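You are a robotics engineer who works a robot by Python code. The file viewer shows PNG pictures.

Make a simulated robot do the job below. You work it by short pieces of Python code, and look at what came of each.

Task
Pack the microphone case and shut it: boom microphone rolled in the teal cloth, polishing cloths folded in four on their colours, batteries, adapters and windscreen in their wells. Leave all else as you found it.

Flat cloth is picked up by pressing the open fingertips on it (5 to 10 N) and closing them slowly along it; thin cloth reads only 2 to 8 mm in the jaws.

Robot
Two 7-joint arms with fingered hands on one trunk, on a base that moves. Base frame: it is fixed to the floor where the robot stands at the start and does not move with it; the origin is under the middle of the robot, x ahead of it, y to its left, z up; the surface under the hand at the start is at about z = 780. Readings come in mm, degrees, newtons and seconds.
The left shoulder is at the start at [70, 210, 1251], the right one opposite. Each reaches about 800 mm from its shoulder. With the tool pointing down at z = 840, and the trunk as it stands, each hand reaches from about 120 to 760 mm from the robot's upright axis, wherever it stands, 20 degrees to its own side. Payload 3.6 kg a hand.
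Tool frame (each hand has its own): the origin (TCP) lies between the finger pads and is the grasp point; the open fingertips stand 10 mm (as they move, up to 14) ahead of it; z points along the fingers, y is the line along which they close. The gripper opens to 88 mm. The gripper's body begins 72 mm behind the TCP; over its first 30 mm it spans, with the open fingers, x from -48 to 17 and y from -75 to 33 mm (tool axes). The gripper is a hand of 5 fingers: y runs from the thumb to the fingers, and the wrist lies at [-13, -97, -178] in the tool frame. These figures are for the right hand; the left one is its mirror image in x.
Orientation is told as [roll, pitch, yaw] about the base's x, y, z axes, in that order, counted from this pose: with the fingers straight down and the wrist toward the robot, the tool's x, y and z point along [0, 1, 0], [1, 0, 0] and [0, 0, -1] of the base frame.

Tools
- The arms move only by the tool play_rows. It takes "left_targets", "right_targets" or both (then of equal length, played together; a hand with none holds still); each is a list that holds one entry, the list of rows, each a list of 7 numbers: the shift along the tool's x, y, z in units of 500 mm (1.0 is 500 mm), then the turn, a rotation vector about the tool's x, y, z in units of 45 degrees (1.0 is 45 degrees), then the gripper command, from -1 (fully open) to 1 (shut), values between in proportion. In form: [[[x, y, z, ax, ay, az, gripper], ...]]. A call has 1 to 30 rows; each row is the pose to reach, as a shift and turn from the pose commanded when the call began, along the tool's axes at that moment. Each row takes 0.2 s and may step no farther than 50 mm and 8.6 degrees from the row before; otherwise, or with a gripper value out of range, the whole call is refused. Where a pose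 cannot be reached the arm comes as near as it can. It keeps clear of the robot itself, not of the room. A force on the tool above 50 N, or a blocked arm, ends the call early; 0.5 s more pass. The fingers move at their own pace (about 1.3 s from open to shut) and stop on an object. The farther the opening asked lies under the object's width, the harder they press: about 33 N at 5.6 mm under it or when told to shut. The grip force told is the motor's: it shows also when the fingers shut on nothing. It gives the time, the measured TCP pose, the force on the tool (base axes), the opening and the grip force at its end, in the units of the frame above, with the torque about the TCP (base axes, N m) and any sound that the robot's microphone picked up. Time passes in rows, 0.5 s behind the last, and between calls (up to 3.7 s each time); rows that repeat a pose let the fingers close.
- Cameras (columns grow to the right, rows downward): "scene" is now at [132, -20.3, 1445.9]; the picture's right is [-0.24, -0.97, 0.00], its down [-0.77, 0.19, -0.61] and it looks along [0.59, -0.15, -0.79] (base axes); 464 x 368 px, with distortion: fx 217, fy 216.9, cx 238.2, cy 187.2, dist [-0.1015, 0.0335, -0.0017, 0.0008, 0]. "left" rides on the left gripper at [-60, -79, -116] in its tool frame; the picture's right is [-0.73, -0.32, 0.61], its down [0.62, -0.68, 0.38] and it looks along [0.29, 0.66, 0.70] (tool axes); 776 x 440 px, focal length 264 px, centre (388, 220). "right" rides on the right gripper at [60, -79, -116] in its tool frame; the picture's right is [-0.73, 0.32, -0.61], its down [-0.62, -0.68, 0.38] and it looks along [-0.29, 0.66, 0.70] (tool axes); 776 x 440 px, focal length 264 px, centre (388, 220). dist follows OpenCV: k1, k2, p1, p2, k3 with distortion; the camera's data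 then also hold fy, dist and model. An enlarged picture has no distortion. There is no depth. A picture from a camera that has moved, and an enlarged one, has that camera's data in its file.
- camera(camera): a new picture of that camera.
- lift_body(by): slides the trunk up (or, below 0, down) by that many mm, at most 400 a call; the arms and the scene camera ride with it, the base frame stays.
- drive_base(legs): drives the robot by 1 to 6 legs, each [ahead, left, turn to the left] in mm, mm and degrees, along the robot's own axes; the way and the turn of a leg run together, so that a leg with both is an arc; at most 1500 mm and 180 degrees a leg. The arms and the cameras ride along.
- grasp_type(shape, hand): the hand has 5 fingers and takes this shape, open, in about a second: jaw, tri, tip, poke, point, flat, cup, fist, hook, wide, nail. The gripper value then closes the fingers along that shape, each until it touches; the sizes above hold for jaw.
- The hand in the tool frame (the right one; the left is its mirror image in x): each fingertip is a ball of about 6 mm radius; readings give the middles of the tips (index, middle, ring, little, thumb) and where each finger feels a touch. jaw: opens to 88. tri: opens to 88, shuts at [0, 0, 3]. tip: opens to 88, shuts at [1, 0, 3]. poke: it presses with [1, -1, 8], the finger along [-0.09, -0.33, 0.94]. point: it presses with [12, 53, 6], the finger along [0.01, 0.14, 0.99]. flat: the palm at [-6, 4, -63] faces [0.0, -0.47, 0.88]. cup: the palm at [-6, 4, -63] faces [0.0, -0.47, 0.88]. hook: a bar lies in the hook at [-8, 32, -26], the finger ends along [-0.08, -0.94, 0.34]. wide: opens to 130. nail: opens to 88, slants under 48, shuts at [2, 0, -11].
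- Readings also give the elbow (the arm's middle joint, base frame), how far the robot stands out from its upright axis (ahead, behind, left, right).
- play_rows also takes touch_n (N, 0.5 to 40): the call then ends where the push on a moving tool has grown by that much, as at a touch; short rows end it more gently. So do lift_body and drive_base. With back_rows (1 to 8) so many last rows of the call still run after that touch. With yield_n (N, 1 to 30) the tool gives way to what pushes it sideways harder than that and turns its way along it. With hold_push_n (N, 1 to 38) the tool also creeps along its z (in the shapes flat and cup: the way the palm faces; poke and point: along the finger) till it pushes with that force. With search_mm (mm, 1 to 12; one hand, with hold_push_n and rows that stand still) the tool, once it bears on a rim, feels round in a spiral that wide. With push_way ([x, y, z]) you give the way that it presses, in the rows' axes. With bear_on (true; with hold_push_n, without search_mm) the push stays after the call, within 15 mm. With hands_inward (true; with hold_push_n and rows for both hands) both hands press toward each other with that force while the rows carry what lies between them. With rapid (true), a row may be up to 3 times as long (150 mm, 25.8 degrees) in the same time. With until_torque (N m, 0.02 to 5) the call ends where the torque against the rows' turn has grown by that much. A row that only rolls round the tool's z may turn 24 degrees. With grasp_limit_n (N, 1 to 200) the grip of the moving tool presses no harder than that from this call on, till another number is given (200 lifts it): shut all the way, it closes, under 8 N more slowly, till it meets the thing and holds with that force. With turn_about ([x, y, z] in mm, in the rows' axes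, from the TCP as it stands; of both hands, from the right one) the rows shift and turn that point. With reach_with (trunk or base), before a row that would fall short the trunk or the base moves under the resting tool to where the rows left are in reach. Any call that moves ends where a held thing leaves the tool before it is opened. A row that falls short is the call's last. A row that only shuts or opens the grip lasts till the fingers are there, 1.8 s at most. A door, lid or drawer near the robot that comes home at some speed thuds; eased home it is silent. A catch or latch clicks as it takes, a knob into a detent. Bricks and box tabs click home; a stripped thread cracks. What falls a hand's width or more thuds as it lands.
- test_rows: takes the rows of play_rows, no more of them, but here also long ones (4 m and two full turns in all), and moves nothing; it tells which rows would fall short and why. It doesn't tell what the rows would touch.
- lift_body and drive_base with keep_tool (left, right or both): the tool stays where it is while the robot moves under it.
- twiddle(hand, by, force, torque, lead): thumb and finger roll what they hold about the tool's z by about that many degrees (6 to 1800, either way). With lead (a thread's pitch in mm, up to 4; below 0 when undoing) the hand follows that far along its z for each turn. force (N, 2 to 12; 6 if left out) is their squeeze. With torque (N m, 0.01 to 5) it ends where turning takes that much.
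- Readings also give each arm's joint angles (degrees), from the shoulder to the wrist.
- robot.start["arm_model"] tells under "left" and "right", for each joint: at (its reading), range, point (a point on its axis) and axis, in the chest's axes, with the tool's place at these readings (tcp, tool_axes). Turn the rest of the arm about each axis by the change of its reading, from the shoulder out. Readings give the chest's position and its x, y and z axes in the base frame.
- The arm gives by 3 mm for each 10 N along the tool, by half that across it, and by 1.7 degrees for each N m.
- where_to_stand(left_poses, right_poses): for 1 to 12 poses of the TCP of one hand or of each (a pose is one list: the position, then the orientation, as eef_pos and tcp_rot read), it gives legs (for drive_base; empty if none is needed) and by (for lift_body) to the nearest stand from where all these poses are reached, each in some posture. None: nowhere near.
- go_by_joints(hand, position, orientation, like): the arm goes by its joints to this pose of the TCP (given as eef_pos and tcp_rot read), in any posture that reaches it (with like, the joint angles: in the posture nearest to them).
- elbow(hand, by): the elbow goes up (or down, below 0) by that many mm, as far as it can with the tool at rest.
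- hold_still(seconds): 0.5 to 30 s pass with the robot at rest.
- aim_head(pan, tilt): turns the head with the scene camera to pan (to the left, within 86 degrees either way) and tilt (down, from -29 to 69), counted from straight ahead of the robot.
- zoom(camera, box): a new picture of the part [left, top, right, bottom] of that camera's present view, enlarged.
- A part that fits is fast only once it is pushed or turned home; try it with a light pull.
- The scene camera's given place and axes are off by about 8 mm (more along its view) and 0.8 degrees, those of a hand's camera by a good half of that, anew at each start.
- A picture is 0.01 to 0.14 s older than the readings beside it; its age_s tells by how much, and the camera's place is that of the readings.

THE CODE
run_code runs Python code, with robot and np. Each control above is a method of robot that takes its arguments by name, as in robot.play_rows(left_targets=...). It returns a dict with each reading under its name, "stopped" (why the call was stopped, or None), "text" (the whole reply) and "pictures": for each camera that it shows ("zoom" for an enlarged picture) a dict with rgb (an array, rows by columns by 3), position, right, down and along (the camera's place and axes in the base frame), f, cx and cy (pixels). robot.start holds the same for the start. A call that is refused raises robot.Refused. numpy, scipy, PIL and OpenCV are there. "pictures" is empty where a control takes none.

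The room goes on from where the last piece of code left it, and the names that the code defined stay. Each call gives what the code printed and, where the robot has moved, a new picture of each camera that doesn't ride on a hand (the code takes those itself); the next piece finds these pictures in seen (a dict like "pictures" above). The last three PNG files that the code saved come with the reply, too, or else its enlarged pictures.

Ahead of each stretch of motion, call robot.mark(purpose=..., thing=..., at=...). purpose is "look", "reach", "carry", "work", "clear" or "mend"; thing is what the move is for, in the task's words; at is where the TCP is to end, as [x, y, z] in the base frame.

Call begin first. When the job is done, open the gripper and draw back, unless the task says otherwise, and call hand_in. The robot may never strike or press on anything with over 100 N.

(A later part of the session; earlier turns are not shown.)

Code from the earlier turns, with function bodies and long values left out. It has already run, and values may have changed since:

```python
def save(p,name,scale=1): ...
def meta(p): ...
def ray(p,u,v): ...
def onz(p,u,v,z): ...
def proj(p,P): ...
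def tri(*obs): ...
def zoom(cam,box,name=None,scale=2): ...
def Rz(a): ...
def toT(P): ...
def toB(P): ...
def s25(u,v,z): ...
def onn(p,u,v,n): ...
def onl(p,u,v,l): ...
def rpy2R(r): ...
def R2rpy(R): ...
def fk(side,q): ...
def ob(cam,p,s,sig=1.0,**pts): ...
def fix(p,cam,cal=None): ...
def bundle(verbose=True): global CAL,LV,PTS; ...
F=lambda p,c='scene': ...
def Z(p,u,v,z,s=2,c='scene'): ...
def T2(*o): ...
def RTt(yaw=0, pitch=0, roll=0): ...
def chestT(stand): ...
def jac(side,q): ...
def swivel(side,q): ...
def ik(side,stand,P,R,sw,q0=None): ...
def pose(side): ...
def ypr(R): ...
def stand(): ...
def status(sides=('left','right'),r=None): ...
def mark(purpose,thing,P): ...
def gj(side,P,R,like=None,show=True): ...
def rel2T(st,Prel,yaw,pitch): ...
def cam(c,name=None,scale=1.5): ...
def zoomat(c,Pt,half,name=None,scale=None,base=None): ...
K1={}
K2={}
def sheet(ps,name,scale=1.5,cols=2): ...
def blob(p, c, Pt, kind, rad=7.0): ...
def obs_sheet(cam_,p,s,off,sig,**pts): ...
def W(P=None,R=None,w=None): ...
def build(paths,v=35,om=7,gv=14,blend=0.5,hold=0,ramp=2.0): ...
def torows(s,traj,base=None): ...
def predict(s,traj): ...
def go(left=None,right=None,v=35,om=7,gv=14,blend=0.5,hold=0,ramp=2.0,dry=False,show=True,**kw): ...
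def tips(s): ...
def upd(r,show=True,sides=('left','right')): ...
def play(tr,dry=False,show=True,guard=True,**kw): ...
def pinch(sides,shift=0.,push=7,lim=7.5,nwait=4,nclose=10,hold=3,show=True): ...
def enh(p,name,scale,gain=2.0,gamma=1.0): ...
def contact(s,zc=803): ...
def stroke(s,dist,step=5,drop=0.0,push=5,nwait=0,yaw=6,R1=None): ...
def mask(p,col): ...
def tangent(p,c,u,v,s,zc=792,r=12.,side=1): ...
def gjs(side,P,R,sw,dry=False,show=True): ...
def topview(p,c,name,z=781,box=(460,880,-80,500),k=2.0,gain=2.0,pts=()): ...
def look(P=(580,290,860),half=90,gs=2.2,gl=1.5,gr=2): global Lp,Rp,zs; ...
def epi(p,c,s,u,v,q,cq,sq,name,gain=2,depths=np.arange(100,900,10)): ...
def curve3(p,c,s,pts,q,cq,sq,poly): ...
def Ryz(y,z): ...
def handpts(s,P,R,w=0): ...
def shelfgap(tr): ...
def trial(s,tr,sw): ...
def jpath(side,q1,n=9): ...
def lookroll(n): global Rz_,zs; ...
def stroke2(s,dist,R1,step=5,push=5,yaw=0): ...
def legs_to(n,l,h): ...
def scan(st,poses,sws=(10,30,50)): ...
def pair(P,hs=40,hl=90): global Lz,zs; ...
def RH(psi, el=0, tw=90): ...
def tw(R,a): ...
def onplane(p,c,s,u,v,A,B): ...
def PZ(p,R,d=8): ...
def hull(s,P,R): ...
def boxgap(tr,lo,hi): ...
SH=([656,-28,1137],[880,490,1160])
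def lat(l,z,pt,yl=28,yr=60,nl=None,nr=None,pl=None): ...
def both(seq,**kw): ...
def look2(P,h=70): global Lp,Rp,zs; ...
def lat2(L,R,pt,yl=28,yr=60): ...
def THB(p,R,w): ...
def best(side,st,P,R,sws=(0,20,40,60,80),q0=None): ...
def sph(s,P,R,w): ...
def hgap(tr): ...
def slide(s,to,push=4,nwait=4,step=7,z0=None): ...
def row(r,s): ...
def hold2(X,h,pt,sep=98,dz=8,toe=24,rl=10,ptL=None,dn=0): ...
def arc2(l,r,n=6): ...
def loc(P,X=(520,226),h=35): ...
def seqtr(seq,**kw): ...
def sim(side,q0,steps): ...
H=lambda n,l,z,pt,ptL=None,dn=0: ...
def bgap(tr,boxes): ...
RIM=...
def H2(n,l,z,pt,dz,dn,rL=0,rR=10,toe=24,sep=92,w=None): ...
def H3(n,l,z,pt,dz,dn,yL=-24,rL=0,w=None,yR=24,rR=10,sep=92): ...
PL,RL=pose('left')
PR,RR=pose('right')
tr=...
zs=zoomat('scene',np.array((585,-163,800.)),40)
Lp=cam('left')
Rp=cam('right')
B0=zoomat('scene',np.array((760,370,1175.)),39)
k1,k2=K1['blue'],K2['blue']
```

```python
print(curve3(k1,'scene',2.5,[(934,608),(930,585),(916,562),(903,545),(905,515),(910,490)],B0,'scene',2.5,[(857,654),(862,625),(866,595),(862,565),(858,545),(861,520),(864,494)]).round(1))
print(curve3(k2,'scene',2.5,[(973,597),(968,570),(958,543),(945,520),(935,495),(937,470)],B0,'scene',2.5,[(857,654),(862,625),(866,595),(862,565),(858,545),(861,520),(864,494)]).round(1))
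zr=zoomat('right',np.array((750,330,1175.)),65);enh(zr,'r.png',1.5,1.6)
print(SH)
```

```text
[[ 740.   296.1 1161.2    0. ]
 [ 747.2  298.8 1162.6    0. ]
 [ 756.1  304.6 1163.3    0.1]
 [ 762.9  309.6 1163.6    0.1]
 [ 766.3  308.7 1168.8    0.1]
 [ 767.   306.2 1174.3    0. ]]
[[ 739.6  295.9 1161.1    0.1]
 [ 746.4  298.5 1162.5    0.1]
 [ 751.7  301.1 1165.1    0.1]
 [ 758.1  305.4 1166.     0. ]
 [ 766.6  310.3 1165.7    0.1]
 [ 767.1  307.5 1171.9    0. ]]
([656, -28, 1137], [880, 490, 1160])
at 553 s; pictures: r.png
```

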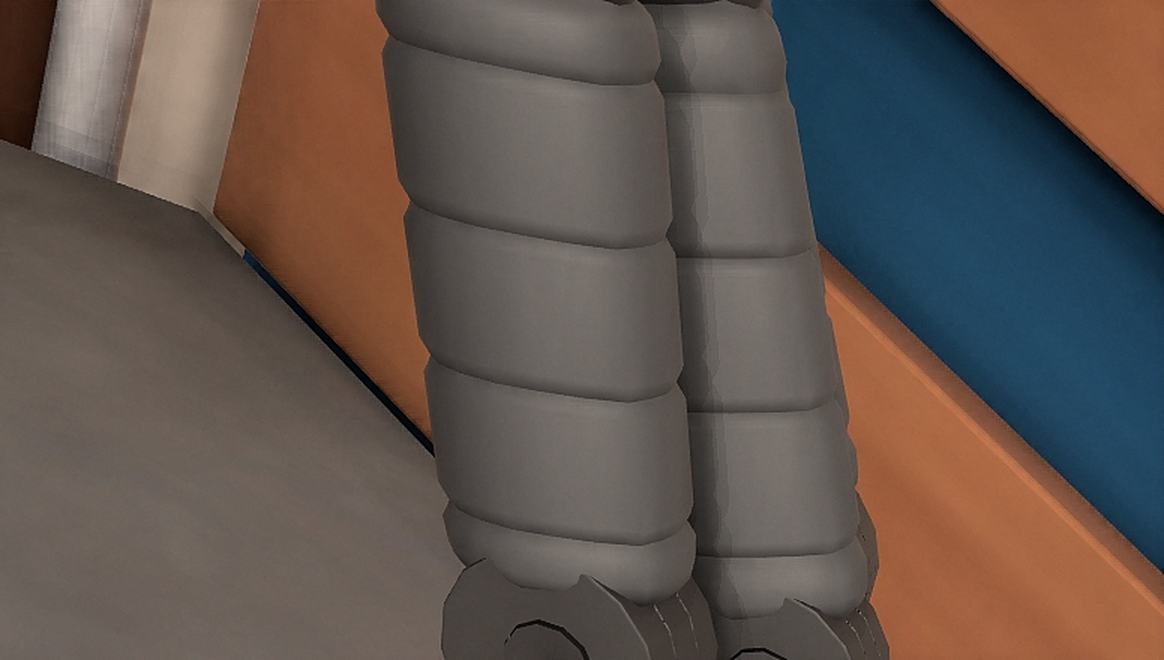

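```python
Rb=RTt(22,50,0)
Lw=[W((540,40,1040),RTt(-20,30,0),40),W((590,220,1205),RTt(12,46,0),65),THB((712,301,1183),Rb,70)]
tr=build({'left':Lw},v=40)
print(len(tr['left']),bgap(tr,[SH]))
o=predict('left',tr['left']);print(o[::3].round(),o[-1].round())
for sw in (70,55,40,25): trial('left',tr['left'],sw)
```

```text
18 {'left': (12.1, 15.0, 0.0, 4.0)}
[[ 335.  265. 1219.   88.    0.   35.   51.  -89.  108.  -11.  -20.   65.]
 [ 262.  309. 1244.   90.    0.   15.   64.  -67.  122.  -31.  -29.   82.]
 [ 231.  340. 1305.  103.    0.    3.   77.  -54.  132.  -44.  -42.  104.]
 [ 229.  353. 1383.  116.    0.    2.   92.  -49.  137.  -43.  -55.  118.]
 [ 226.  352. 1426.  118.    0.    7.   99.  -45.  134.  -34.  -61.  124.]
 [ 249.  346. 1337.   94.    0.   14.   81.  -35.  113.  -24.  -49.  106.]] [ 268.  335. 1307.   86.    0.   20.   73.  -34.  104.  -22.  -45.   99.]
left sw 70 dz -39 q0 [ 17.  46. -65. 106.  20. -20.  22.] | elb l 254.0 282.0 end [ 258.  274. 1194.] err 0.0 q [  5.  48.   2. 104. -12. -36.  58.] q5max 19.0 q6max 39.0
left sw 55 dz -69 q0 [  4.  40. -47. 106.  37. -26.  -6.] | elb l 201.0 241.0 end [ 277.  206. 1141.] err 0.0 q [  9.  30.  15. 104.   1. -35.  25.] q5max 36.0 q6max 39.0
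left sw 40 dz -94 q0 [ -5.  31. -32. 106.  44. -34. -24.] | elb l 151.0 202.0 end [ 296.  162. 1123.] err 0.0 q [ 12.  20.  22. 104.   8. -36.   7.] q5max 43.0 q6max 42.0
left sw 25 dz -113 q0 [-11.  20. -20. 106.  46. -43. -38.] | elb l 109.0 152.0 end [ 314.  129. 1118.] err 0.0 q [ 15.  13.  27. 104.  13. -37.  -7.] q5max 46.0 q6max 46.0
at 553 s; pictures: none, as the robot has not moved
```

```python
Lw=[W((540,40,1045),RTt(-20,30,0),40),W((590,220,1215),RTt(12,46,0),65),THB((706,299,1184),Rb,70)]
tr=build({'left':Lw},v=40);print(bgap(tr,[SH]))
mark('reach','blue cloth',THB((746,314,1166),Rb,70)[0])
play(tr)
zs=zoomat('scene',np.array((735,320,1175.)),39);enh(zs,'s.png',2.5,1.9)
Lp=cam('left');enh(Lp,'l.png',1.5,1.3);print(tips('left').round(1))
```

```text
{'left': (14.7, 17.0, 0.0, 4.0)}
 t=558.1 L P [ 729.8  309.5 1214.8] ypr [22.3 50.  -0.5] w 72.4 gf 0.2 F [ 0.4 -0.1  0.3] elb [ 267.  340. 1324.] sw 90 q [24, 76, -40, 105, -24, -47, 103]
[[ 758.5  316.6 1243.6]
 [ 753.9  329.2 1243.9]
 [ 746.   341.  1246. ]
 [ 731.2  347.7 1252. ]
 [ 707.6  301.9 1182.4]]
at 558 s; pictures: scene, s.png, l.png
```

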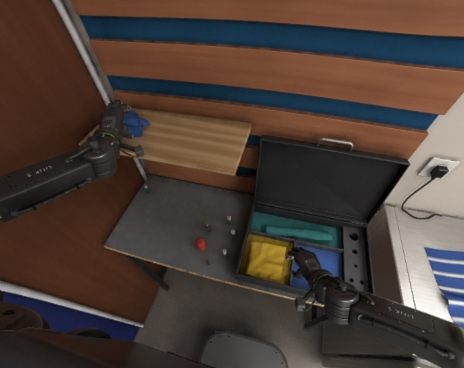

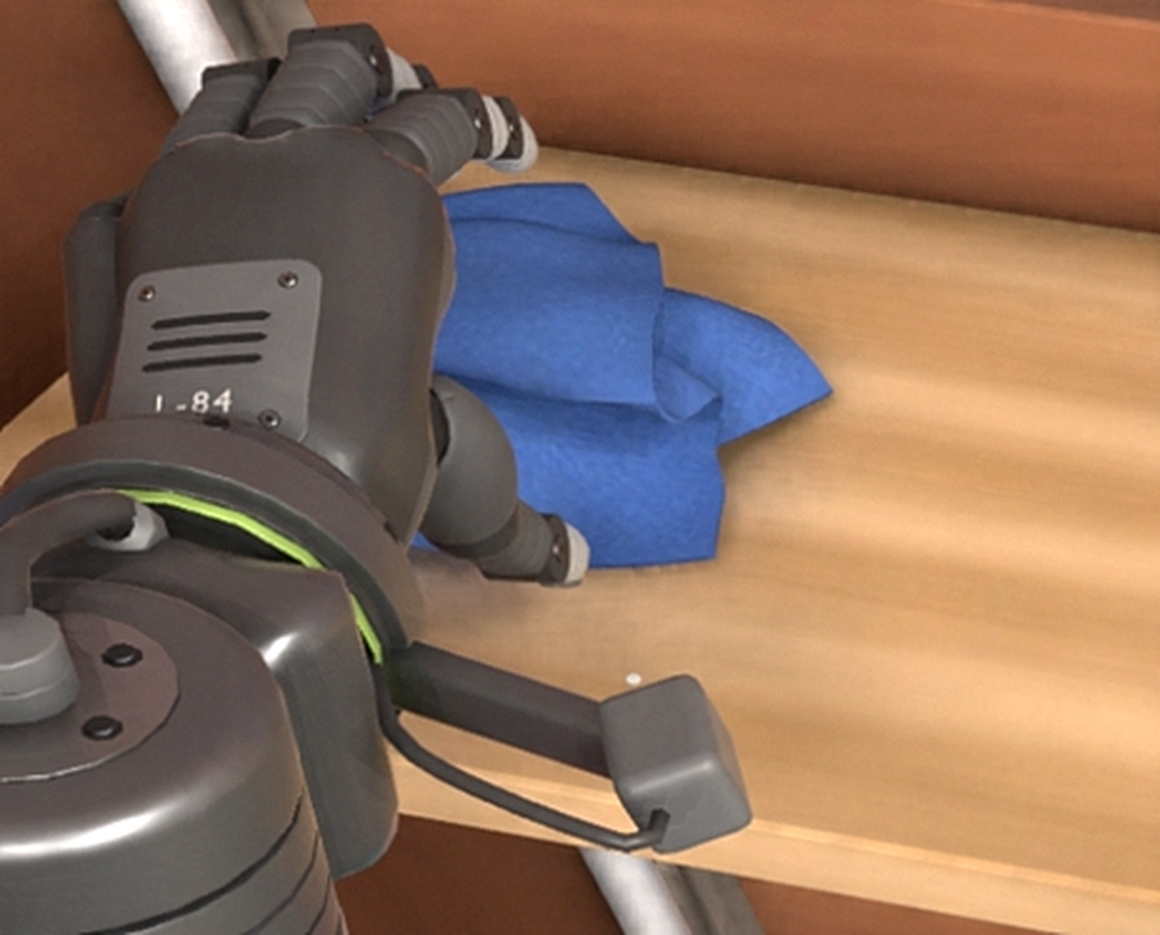

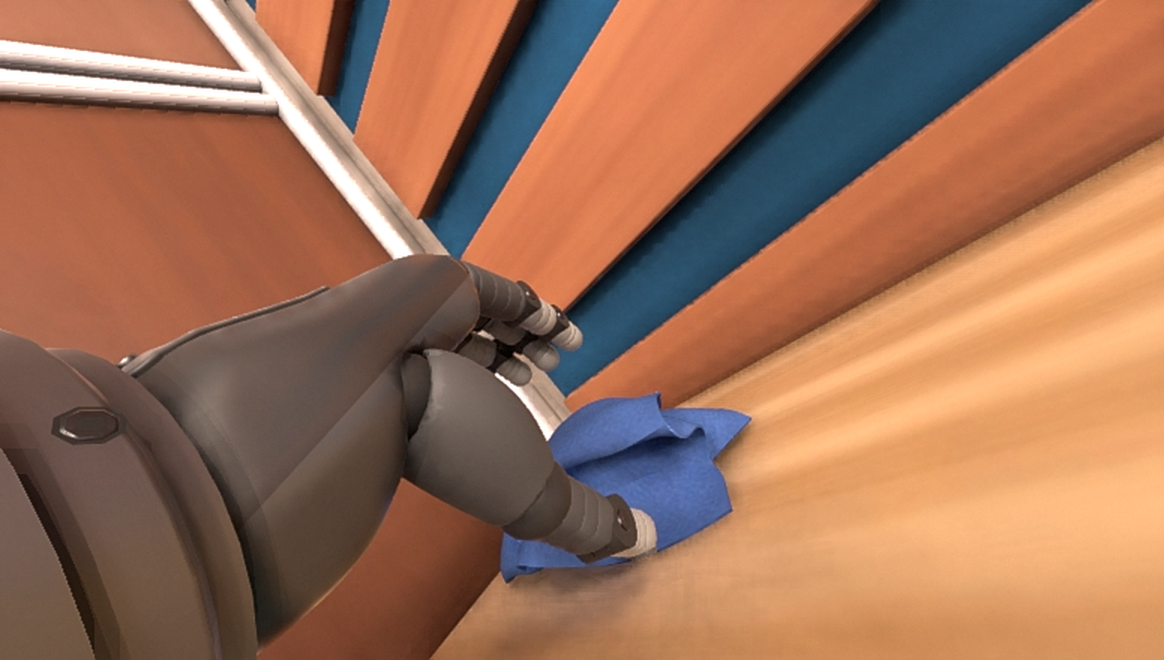

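```python
print('F',T2((zs,'scene',2.5,715,558),(Lp,'left',1.5,732,510)),'G',T2((zs,'scene',2.5,832,391),(Lp,'left',1.5,751,417)))
print('topfold',T2((zs,'scene',2.5,654,402),(Lp,'left',1.5,665,425)))
print('shelf edge',[Z(zs,u,v,1158,2.5).round(1) for u,v in((420,772),(800,830),(1150,888))])
print('F on plane',Z(zs,715,558,1160,2.5).round(1),Z(Lp,732,510,1160,1.5,'left').round(1))
```

```text
F (array([ 725.8,  286.2, 1164. ]), [1.6, 1.6]) G (array([ 790. ,  293.9, 1162.3]), [1.3, 1.3])
topfold (array([ 741.5,  298.3, 1192.6]), [1.7, 1.7])
shelf edge [array([ 653.6,  318.1, 1158. ]), array([ 656.6,  230.5, 1158. ]), array([ 658.1,  152.4, 1158. ])]
F on plane [ 730.4  292.4 1160. ] [ 731.2  288.8 1160. ]
at 558 s; pictures: none, as the robot has not moved
```

```python
mark('work','blue cloth',THB((664,300,1166),Rb,70)[0])
go(left=[THB((728,307,1181),Rb,70),THB((744,312,1175),Rb,70)],v=16,show=False)
th=tips('left')[4];P,R=pose('left');print(th.round(1))
slide('left',P[:2]+(np.array([666,300.])-th[:2]),push=3.5,nwait=4,step=8,z0=P[2]-5)
zs=zoomat('scene',np.array((700,310,1175.)),42);enh(zs,'s.png',2.5,1.9)
Lp=cam('left');enh(Lp,'l.png',1.5,1.3);print(tips('left')[4].round(1))
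```

```text
[ 744.2  314.2 1175.7]
 t=563.2 L P [ 687.9  306.5 1201.6] ypr [21.5 50.   0.4] w 69.5 gf 0.2 F [-0.   0.3  4.2] elb [ 245.  346. 1350.] sw 99 q [13, 83, -38, 112, -29, -52, 113]
[ 664.3  297.9 1167.9]
at 563 s; pictures: scene, s.png, l.png
```

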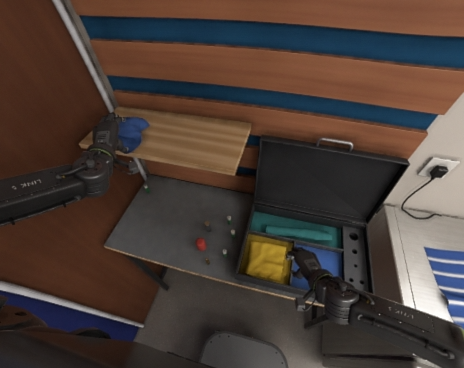

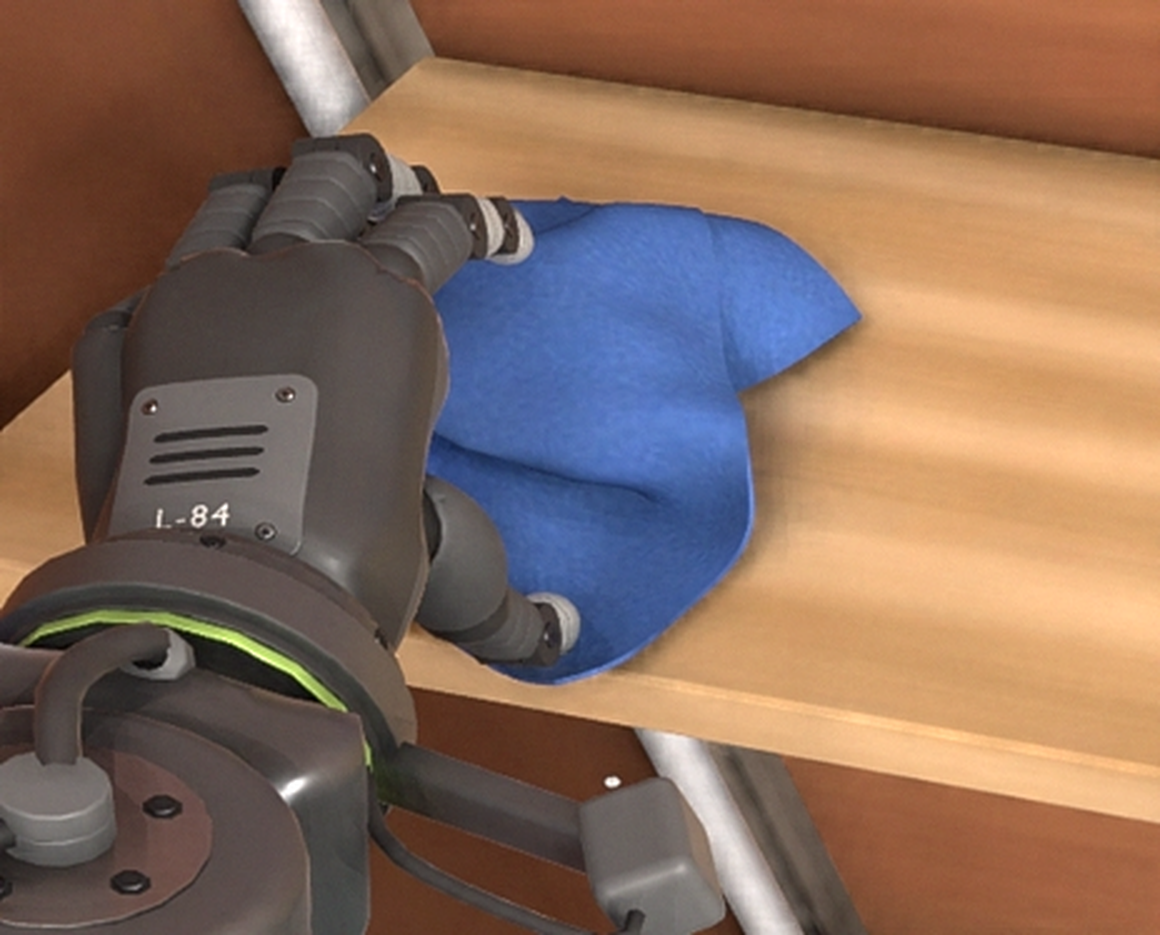

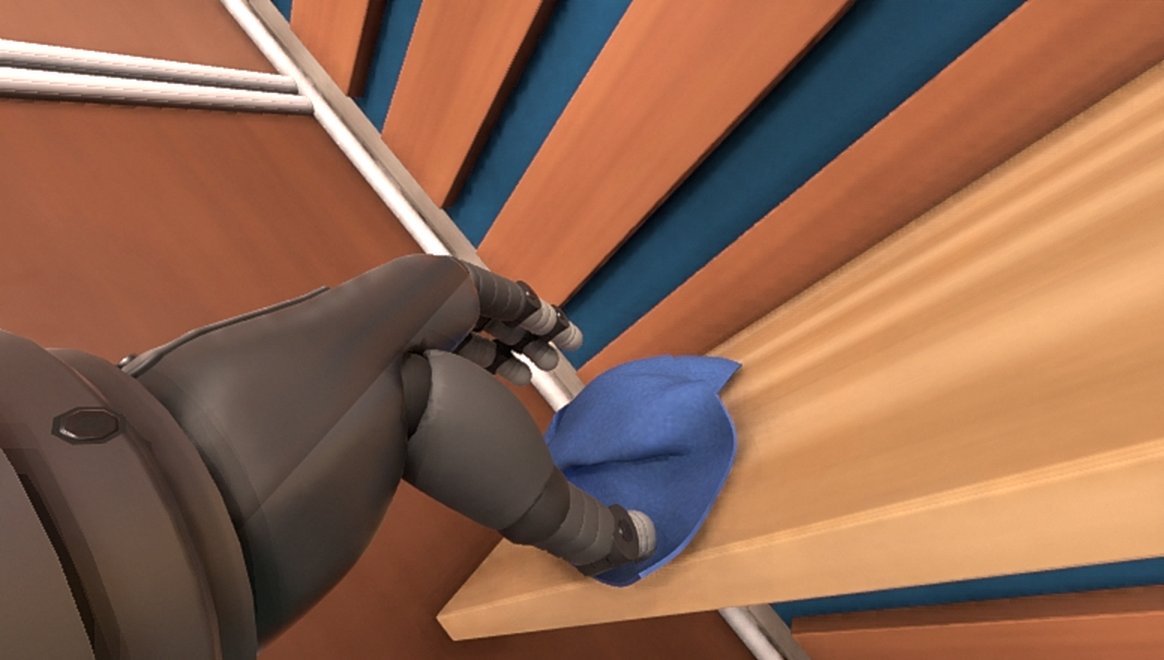

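```python
status()
zl=zoomat('left',np.array((655,295,1163.)),75);enh(zl,'l.png',1.5,1.4)
zs=zoomat('scene',np.array((665,300,1165.)),39);enh(zs,'s.png',2.5,1.9)
print(tips('left').round(1))
```

```text
t=563.2 L P [ 687.9  306.5 1201.6] ypr [21.5 50.   0.4] w 69.5 gf 0.2 F [-0.   0.3  4.2] elb [ 245.  346. 1350.] sw 99 q [13, 83, -38, 112, -29, -52, 113]
 t=563.2 R P [ 541.5 -235.3  920.6] ypr [23.9 16.3  9.9] w 29.5 gf 0.1 F [ 0.   0.  -0.2] elb [ 336. -575. 1197.] sw 79 q [32, 45, -89, 107, -24, -36, 92]
[[ 716.8  313.3 1230.4]
 [ 712.2  325.9 1230.8]
 [ 704.3  337.7 1233. ]
 [ 689.9  345.9 1240.5]
 [ 664.3  297.9 1167.9]]
at 563 s; pictures: l.png, s.png
```

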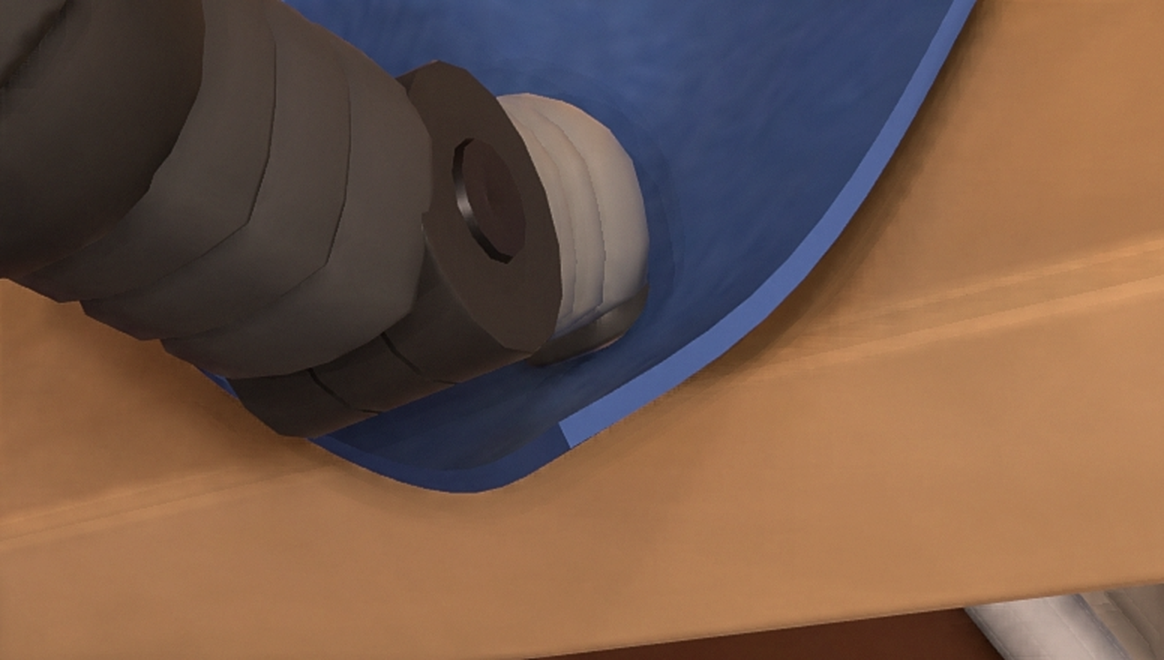

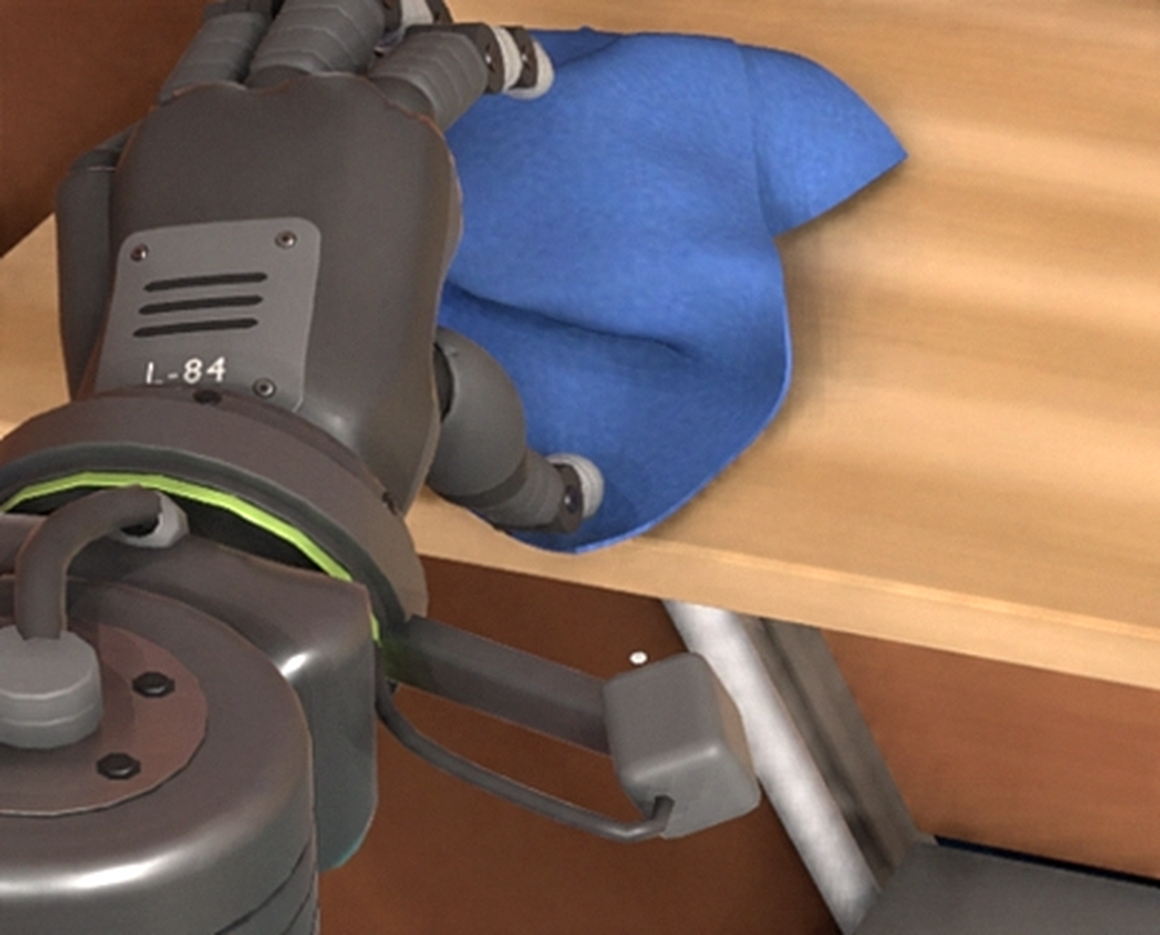

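```python
F_,e=T2((zs,'scene',2.5,576,550),(zl,'left',1.5,565,435));print('F',F_.round(1),e)
print('edge L',[Z(zl,u,v,1158,1.5,'left').round(1) for u,v in((20,522),(280,470),(800,335),(1150,245))])
print('edge S',[Z(zs,u,v,1158,2.5).round(1) for u,v in((440,508),(700,548),(1100,617))])
print('right edge',curve3(zs,'scene',2.5,[(610,545),(650,528),(700,490),(750,442),(785,390),(785,300)],Lp,'left',1.5,[(640,577),(665,562),(690,535),(712,500),(730,465),(737,440),(730,415),(720,395)]).round(1))
```

```text
F [ 649.   295.5 1160.9] [1.1, 1.1]
edge L [array([ 656.4,  365.5, 1158. ]), array([ 655.9,  330.3, 1158. ]), array([ 657.4,  284.1, 1158. ]), array([ 658.1,  262.5, 1158. ])]
edge S [array([ 655.1,  334.6, 1158. ]), array([ 657.1,  273.6, 1158. ]), array([ 658.1,  182.1, 1158. ])]
right edge [[ 648.7  287.1 1163.4    0. ]
 [ 657.5  284.4 1160.9    0.1]
 [ 673.4  283.7 1157.9    0.1]
 [ 692.2  284.  1155.5    0.1]
 [ 682.8  258.7 1182.3    0. ]
 [ 717.9  280.4 1173.9    4. ]]
at 563 s; pictures: none, as the robot has not moved
```

```python
P,R=pose('left')
slide('left',P[:2]+[-6.5,0],push=3,nwait=0,step=4)
Rc2=RTt(15,38,0)
tr=build({'left':[THB((655,298,1180),Rb,66),THB((630,294,1176),RTt(18,46,0),48),THB((628,294,1151),Rc2,32),THB((643,297,1149),Rc2,28)]},v=[12,20,16,10],blend=.3,gv=12)
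print(bgap(tr,[SH]))
mark('reach','blue cloth',tr['left'][-1][0])
play(tr)
zl=zoomat('left',np.array((650,297,1160.)),100);enh(zl,'l.png',1.5,1.4)
zs=zoomat('scene',np.array((665,300,1165.)),39);enh(zs,'s.png',2.5,1.9)
print(tips('left').round(1))
```

```text
t=564.2 L P [ 682.5  305.7 1199.1] ypr [21.6 49.9  0.5] w 68.2 gf 0.1 F [-1.3 -0.5  3.3] elb [ 244.  350. 1356.] sw 101 q [12, 85, -38, 114, -29, -53, 115]
{'left': (0.4, 0.0, 0.0, 4.0)}
 t=566.4 L P [ 657.3  301.6 1163.6] ypr [15.6 38.1 -0.5] w 27.8 gf 0.0 F [ 0.2 -0.2 -0.2] elb [ 236.  353. 1392.] sw 111 q [8, 92, -39, 114, -23, -41, 118]
[[ 674.   300.8 1172.9]
 [ 671.2  314.9 1173.5]
 [ 666.9  327.9 1176.2]
 [ 659.3  339.2 1184.9]
 [ 642.7  298.2 1149.5]]
at 566 s; pictures: scene, l.png, s.png
```

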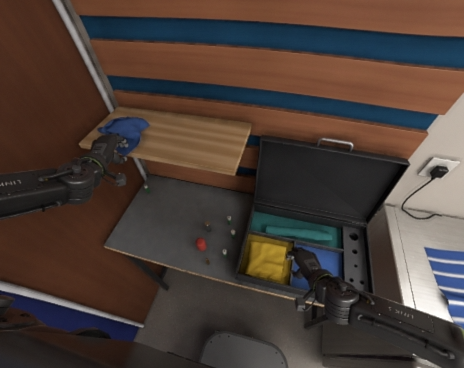

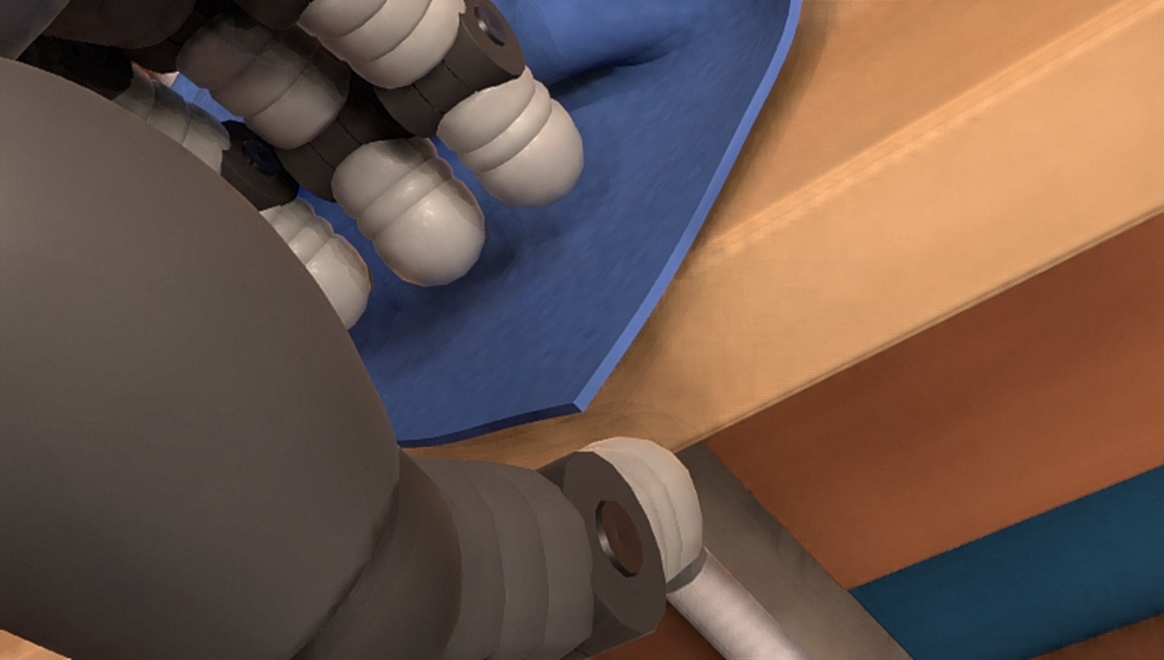

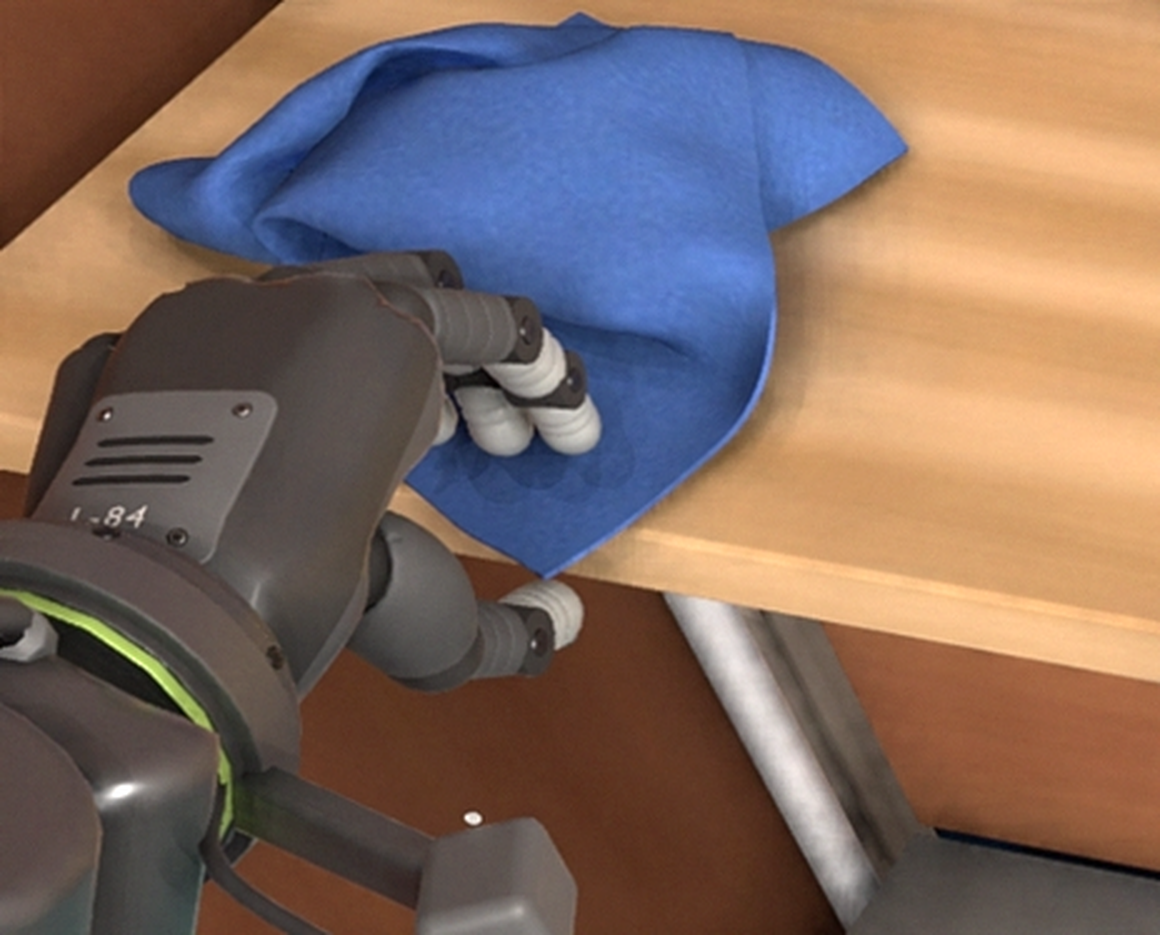

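```python
print(T2((zs,'scene',2.5,545,575),(zl,'left',1.5,578,407)))
go(left=[THB((647.5,298.5,1149),Rc2,27),THB((648,298.5,1152.5),Rc2,14),THB((648,298.5,1160),Rc2,0)],v=5,gv=7,hold=3,ramp=1,blend=.2)
zl=zoomat('left',np.array((652,299,1163.)),100);enh(zl,'l.png',1.5,1.4);print(tips('left').round(1))
```

```text
(array([ 639.7,  296.8, 1158.9]), [1.6, 1.6])
  extra {'left_mean force': [-0.22, 0.39, 3.9], 'right_mean force': [0.18, -0.07, 0.02]}
 t=568.8 L P [ 649.9  299.3 1166.4] ypr [14.7 38.1  0.4] w 0.0 gf 9.7 F [-2.6  0.2  3.5] elb [ 233.  351. 1396.] sw 113 q [8, 94, -40, 116, -24, -42, 120]
[[ 654.1  291.3 1163.5]
 [ 652.3  308.7 1164.6]
 [ 643.1  321.5 1165.3]
 [ 635.2  333.  1174.7]
 [ 648.   299.8 1160.2]]
at 570 s; pictures: scene, l.png
```

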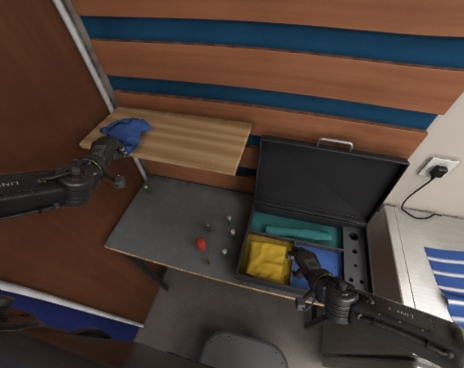

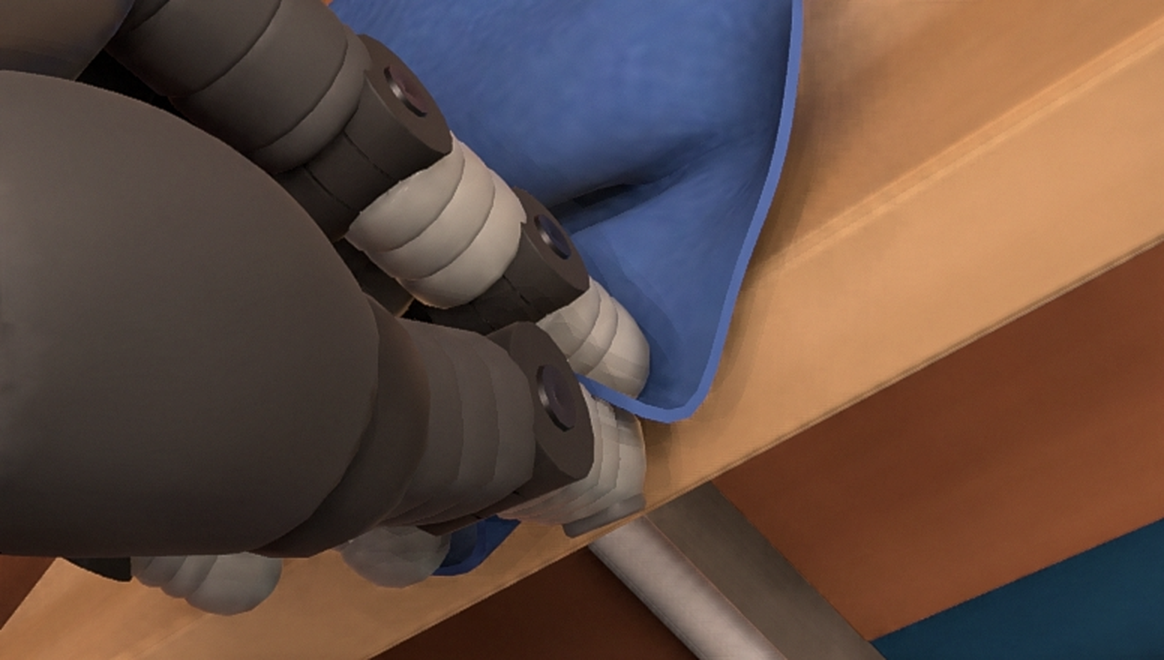

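```python
Lw=[W((642,296,1225),RTt(14,45,0)),W((600,262,1375),RTt(8,66,0)),W((545,90,1390),RTt(-10,72,0)),W((590,-160,1295),RTt(-25,62,0))]
PR,RR=pose('right')
Rw=[W(PR+[0,-15,20],RR,30),W((535,-300,1000),RH(35,-45,-35),40),W((525,-350,1090),RH(45,-20,-70),46),W((520,-345,1130),RH(50,-10,-85),46)]
tr=build({'left':Lw,'right':Rw},v=[25,36,40,36])
print(len(tr['left']),bgap(tr,[SH]),hgap(tr))
for s in tr:
    o=predict(s,tr[s]);print(s,'err',o[:,4].max().round(1),'elb l',o[:,1].max().round());print(o[::4].round(),o[-1].round())
```

```text
23 {'left': (4.6, 0.0, 0.0, 4.0), 'right': (267.2, 2.0, 0.0, 5.0)} (184, 22, (15, 15))
left err 62.3 elb l 353.0
[[ 231.  353. 1407.  113.    0.    8.   95.  -40.  117.  -24.  -43.  120.]
 [ 210.  342. 1481.  123.    0.   14.  109.  -46.  127.  -37.  -51.  138.]
 [ 171.  321. 1531.  126.    0.   24.  121.  -52.  138.  -48.  -60.  148.]
 [ 166.  341. 1473.  115.   42.   39.  111.  -64.  142.  -70.  -53.  152.]
 [ 277.  344. 1360.   97.   61.   61.   81.  -89.  142.  -67.  -54.  127.]
 [ 417.  252. 1301.   82.   18.   66.   47.  -94.  142.  -41.  -73.   94.]] [ 436.  228. 1297.   80.    0.   67.   42.  -94.  142.  -35.  -75.   90.]
right err 0.1 elb l -573.0
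[[ 334. -575. 1200.   80.    0.   32.   46.  -89.  108.  -24.  -36.   92.]
 [ 296. -600. 1207.   80.    0.   23.   52.  -81.  114.  -37.  -39.  104.]
 [ 242. -610. 1202.   78.    0.    7.   55.  -70.  118.  -67.  -52.  135.]
 [ 224. -639. 1240.   92.    0.    1.   64.  -65.  126.  -72.  -56.  168.]
 [ 112. -593. 1203.   67.    0.  -34.   47.  -19.  130.  -75.  -30.  172.]
 [  89. -575. 1196.   60.    0.  -38.   42.  -12.  134.  -68.  -23.  171.]] [  87. -574. 1196.   60.    0.  -38.   42.  -11.  134.  -66.  -22.  172.]
at 570 s; pictures: none, as the robot has not moved
```

```python
Lw=[W((650,297,1225),RTt(14,45,0)),W((672,280,1400),RTt(12,68,0)),W((680,200,1505),RTt(4,82,0)),W((680,-60,1500),RTt(-16,80,0)),W((665,-175,1410),RTt(-25,72,0)),W((655,-180,1295),RTt(-25,62,0))]
tr=build({'left':Lw},v=[25,40,42,42,42,36])
o=predict('left',tr['left']);print(len(o),'err',o[:,4].max().round(1),'elb l',o[:,1].max().round());print(o[::4].round(),o[-1].round())
for sw in (90,70,50): trial('left',tr['left'],sw)
Rw=[W((550,-290,1000),RH(35,-45,-35),40),W((580,-320,1140),RH(50,-10,-85),46),W((650,-200,1165),RH(50,-10,-85),46)]
t2=build({'right':Rw})
for sw in (79,60,45,30): trial('right',t2['right'],sw)
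```

```text
25 err 0.0 elb l 353.0
[[ 231.  353. 1406.  113.    0.    8.   95.  -40.  117.  -24.  -42.  120.]
 [ 217.  348. 1459.  116.    0.   14.  104.  -40.  123.  -32.  -48.  131.]
 [ 213.  347. 1461.  104.    0.   20.  103.  -28.  126.  -34.  -51.  128.]
 [ 301.  328. 1316.   67.    0.   35.   69.  -20.  132.  -18.  -44.   83.]
 [ 411.  245. 1276.   57.    0.   53.   44.  -40.  133.  -15.  -53.   67.]
 [ 432.  175. 1227.   53.    0.   49.   29.  -54.  130.  -23.  -54.   65.]
 [ 396.  180. 1192.   52.    0.   39.   31.  -59.  129.  -29.  -53.   67.]] [ 396.  180. 1192.   52.    0.   39.   31.  -59.  129.  -29.  -53.   67.]
left sw 90 dz -29 q0 [ 119.   95. -147.  116.  -21.  -39.  109.] | elb l 172.0 353.0 end [ 487.  172. 1438.] err 0.0 q [ 102.   29. -124.  129.  -26.  -81.  121.] q5max 32.0 q6max 81.0
left sw 70 dz -30 q0 [ 119.   95. -147.  116.  -20.  -39.  109.] | elb l 172.0 353.0 end [ 487.  172. 1437.] err 0.0 q [ 101.   29. -124.  129.  -26.  -81.  121.] q5max 32.0 q6max 81.0
left sw 50 dz -30 q0 [ 120.   95. -147.  116.  -20.  -39.  108.] | elb l 173.0 353.0 end [ 487.  173. 1438.] err 0.0 q [ 102.   29. -124.  129.  -26.  -81.  121.] q5max 32.0 q6max 81.0
right sw 79 dz -1 q0 [ 31.  45. -88. 107. -24. -36.  92.] | elb l -628.0 -515.0 end [ 298. -515. 1138.] err 0.0 q [ 15.  31. -52. 120. -40. -49. 149.] q5max 63.0 q6max 50.0
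right sw 60 dz -39 q0 [ 12.  41. -63. 107. -12. -31.  65.] | elb l -561.0 -422.0 end [ 221. -422. 1093.] err 0.0 q [ -2.  11. -28. 120. -28. -34. 114.] q5max 53.0 q6max 34.0
right sw 45 dz -64 q0 [ -1.  35. -46. 107.   0. -30.  40.] | elb l -532.0 -332.0 end [ 185. -332. 1093.] err 0.0 q [-10.  -7. -16. 120.  -5. -27.  76.] q5max 21.0 q6max 29.0
right sw 30 dz -84 q0 [ -9.  25. -32. 107.  13. -31.  16.] | elb l -493.0 -275.0 end [ 175. -275. 1108.] err 0.0 q [-12. -18.  -9. 120.  12. -28.  49.] q5max 31.0 q6max 30.0
at 570 s; pictures: none, as the robot has not moved
```

```python
mark('carry','blue cloth',(655,-180,1295))
PR,RR=pose('right')
Rw=[W(PR,RR),W(PR+[2,-12,15],RR),W((550,-285,990),RH(32,-52,-22),38),W((560,-315,1070),RH(42,-28,-55),44),W((570,-330,1125),RH(50,-12,-80),46),W((572,-330,1135),RH(52,-10,-85),46)]
tr=build({'left':Lw,'right':Rw},v=[22,38,40,40,40,32])
o=predict('right',tr['right']);print(len(o),o[:,4].max().round(1),o[-1].round(),hgap(tr))
play(tr)
look2((655,-180,1130),100)
```

```text
28 0.0 [ 167. -602. 1193.   63.    0.  -19.   50.  -25.  130.  -55.  -29.  169.] (158, 27, (15, 15))
 t=577.3 L P [ 654.8 -180.1 1293.3] ypr [-24.4  62.   -0.6] w 0.0 gf 10.1 F [ 0.8  1.1 -0.8] elb [ 400.  183. 1197.] sw 54 q [40, 32, -61, 129, -29, -54, 69]
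 t=577.3 R P [ 571.8 -330.4 1136.3] ypr [-37.2   4.9  80. ] w 45.1 gf 0.0 F [ 0.1 -0.5 -0.6] elb [ 164. -603. 1190.] sw 63 q [-20, 49, -24, 130, -55, -29, 169]
at 580 s; pictures: scene, s.png, l.png, r.png
```

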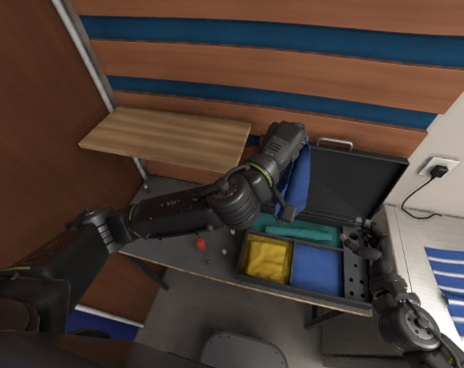

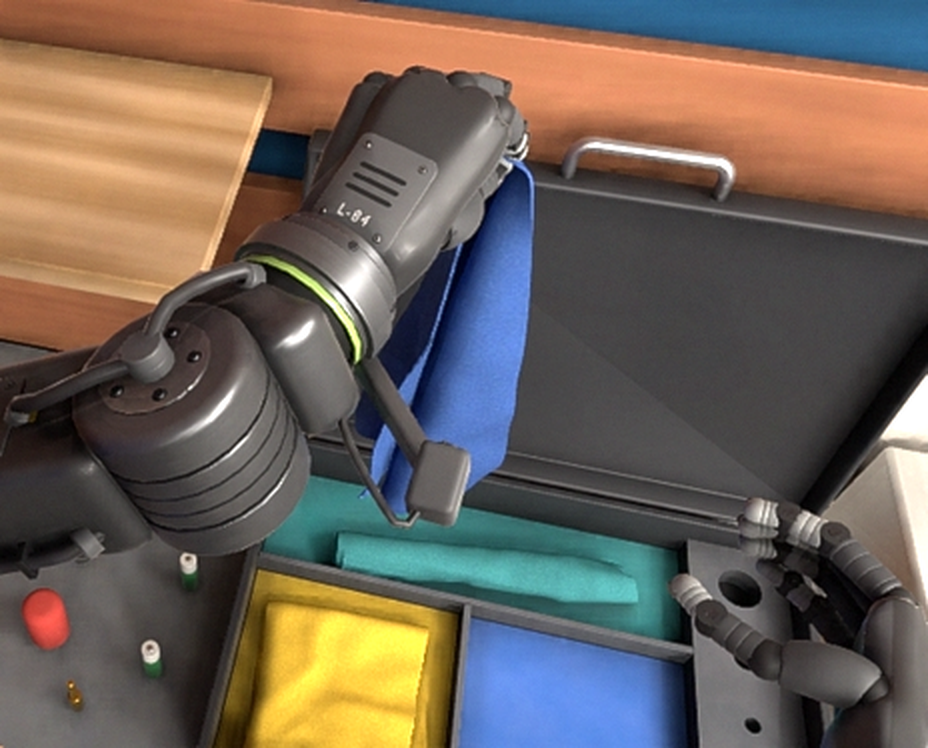

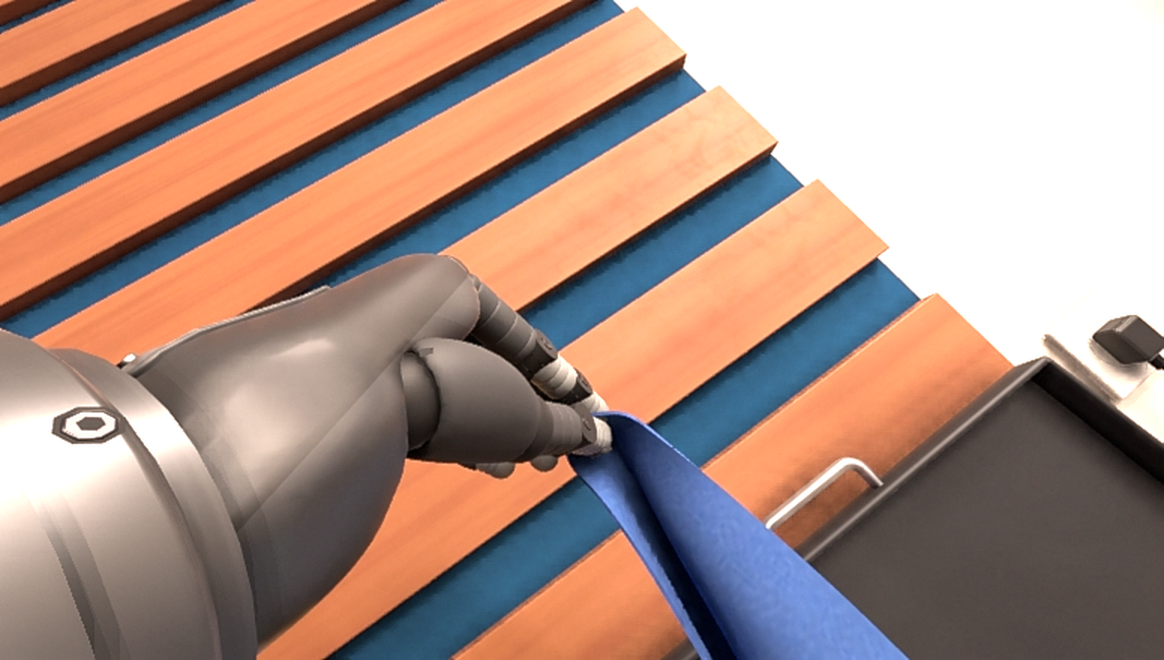

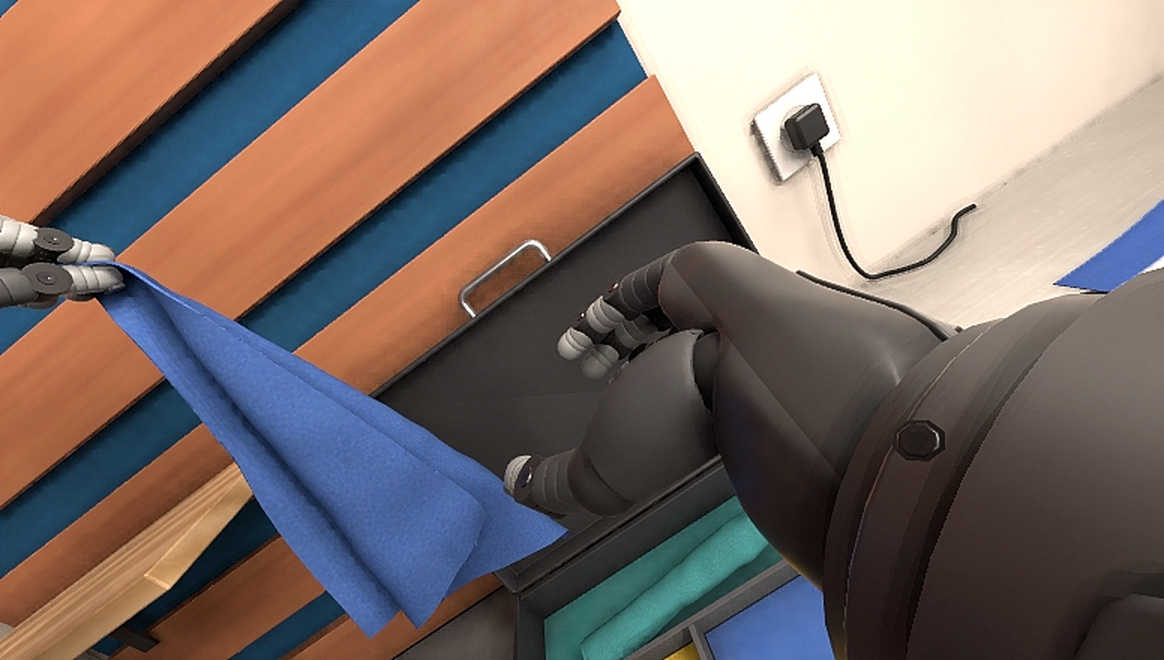

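```python
zs=zoomat('scene',np.array((655,-170,1130.)),55);enh(zs,'s.png',2.5,1.7)
zr=zoom('right',[30,160,430,436]);enh(zr,'r.png',1.5,1.5);print(zr['rgb'].shape)
zl=zoom('left',[340,250,676,440]);enh(zl,'l.png',1.5,1.2)
```

```text
(440, 776, 3)
at 582 s; pictures: s.png, r.png, l.png
```

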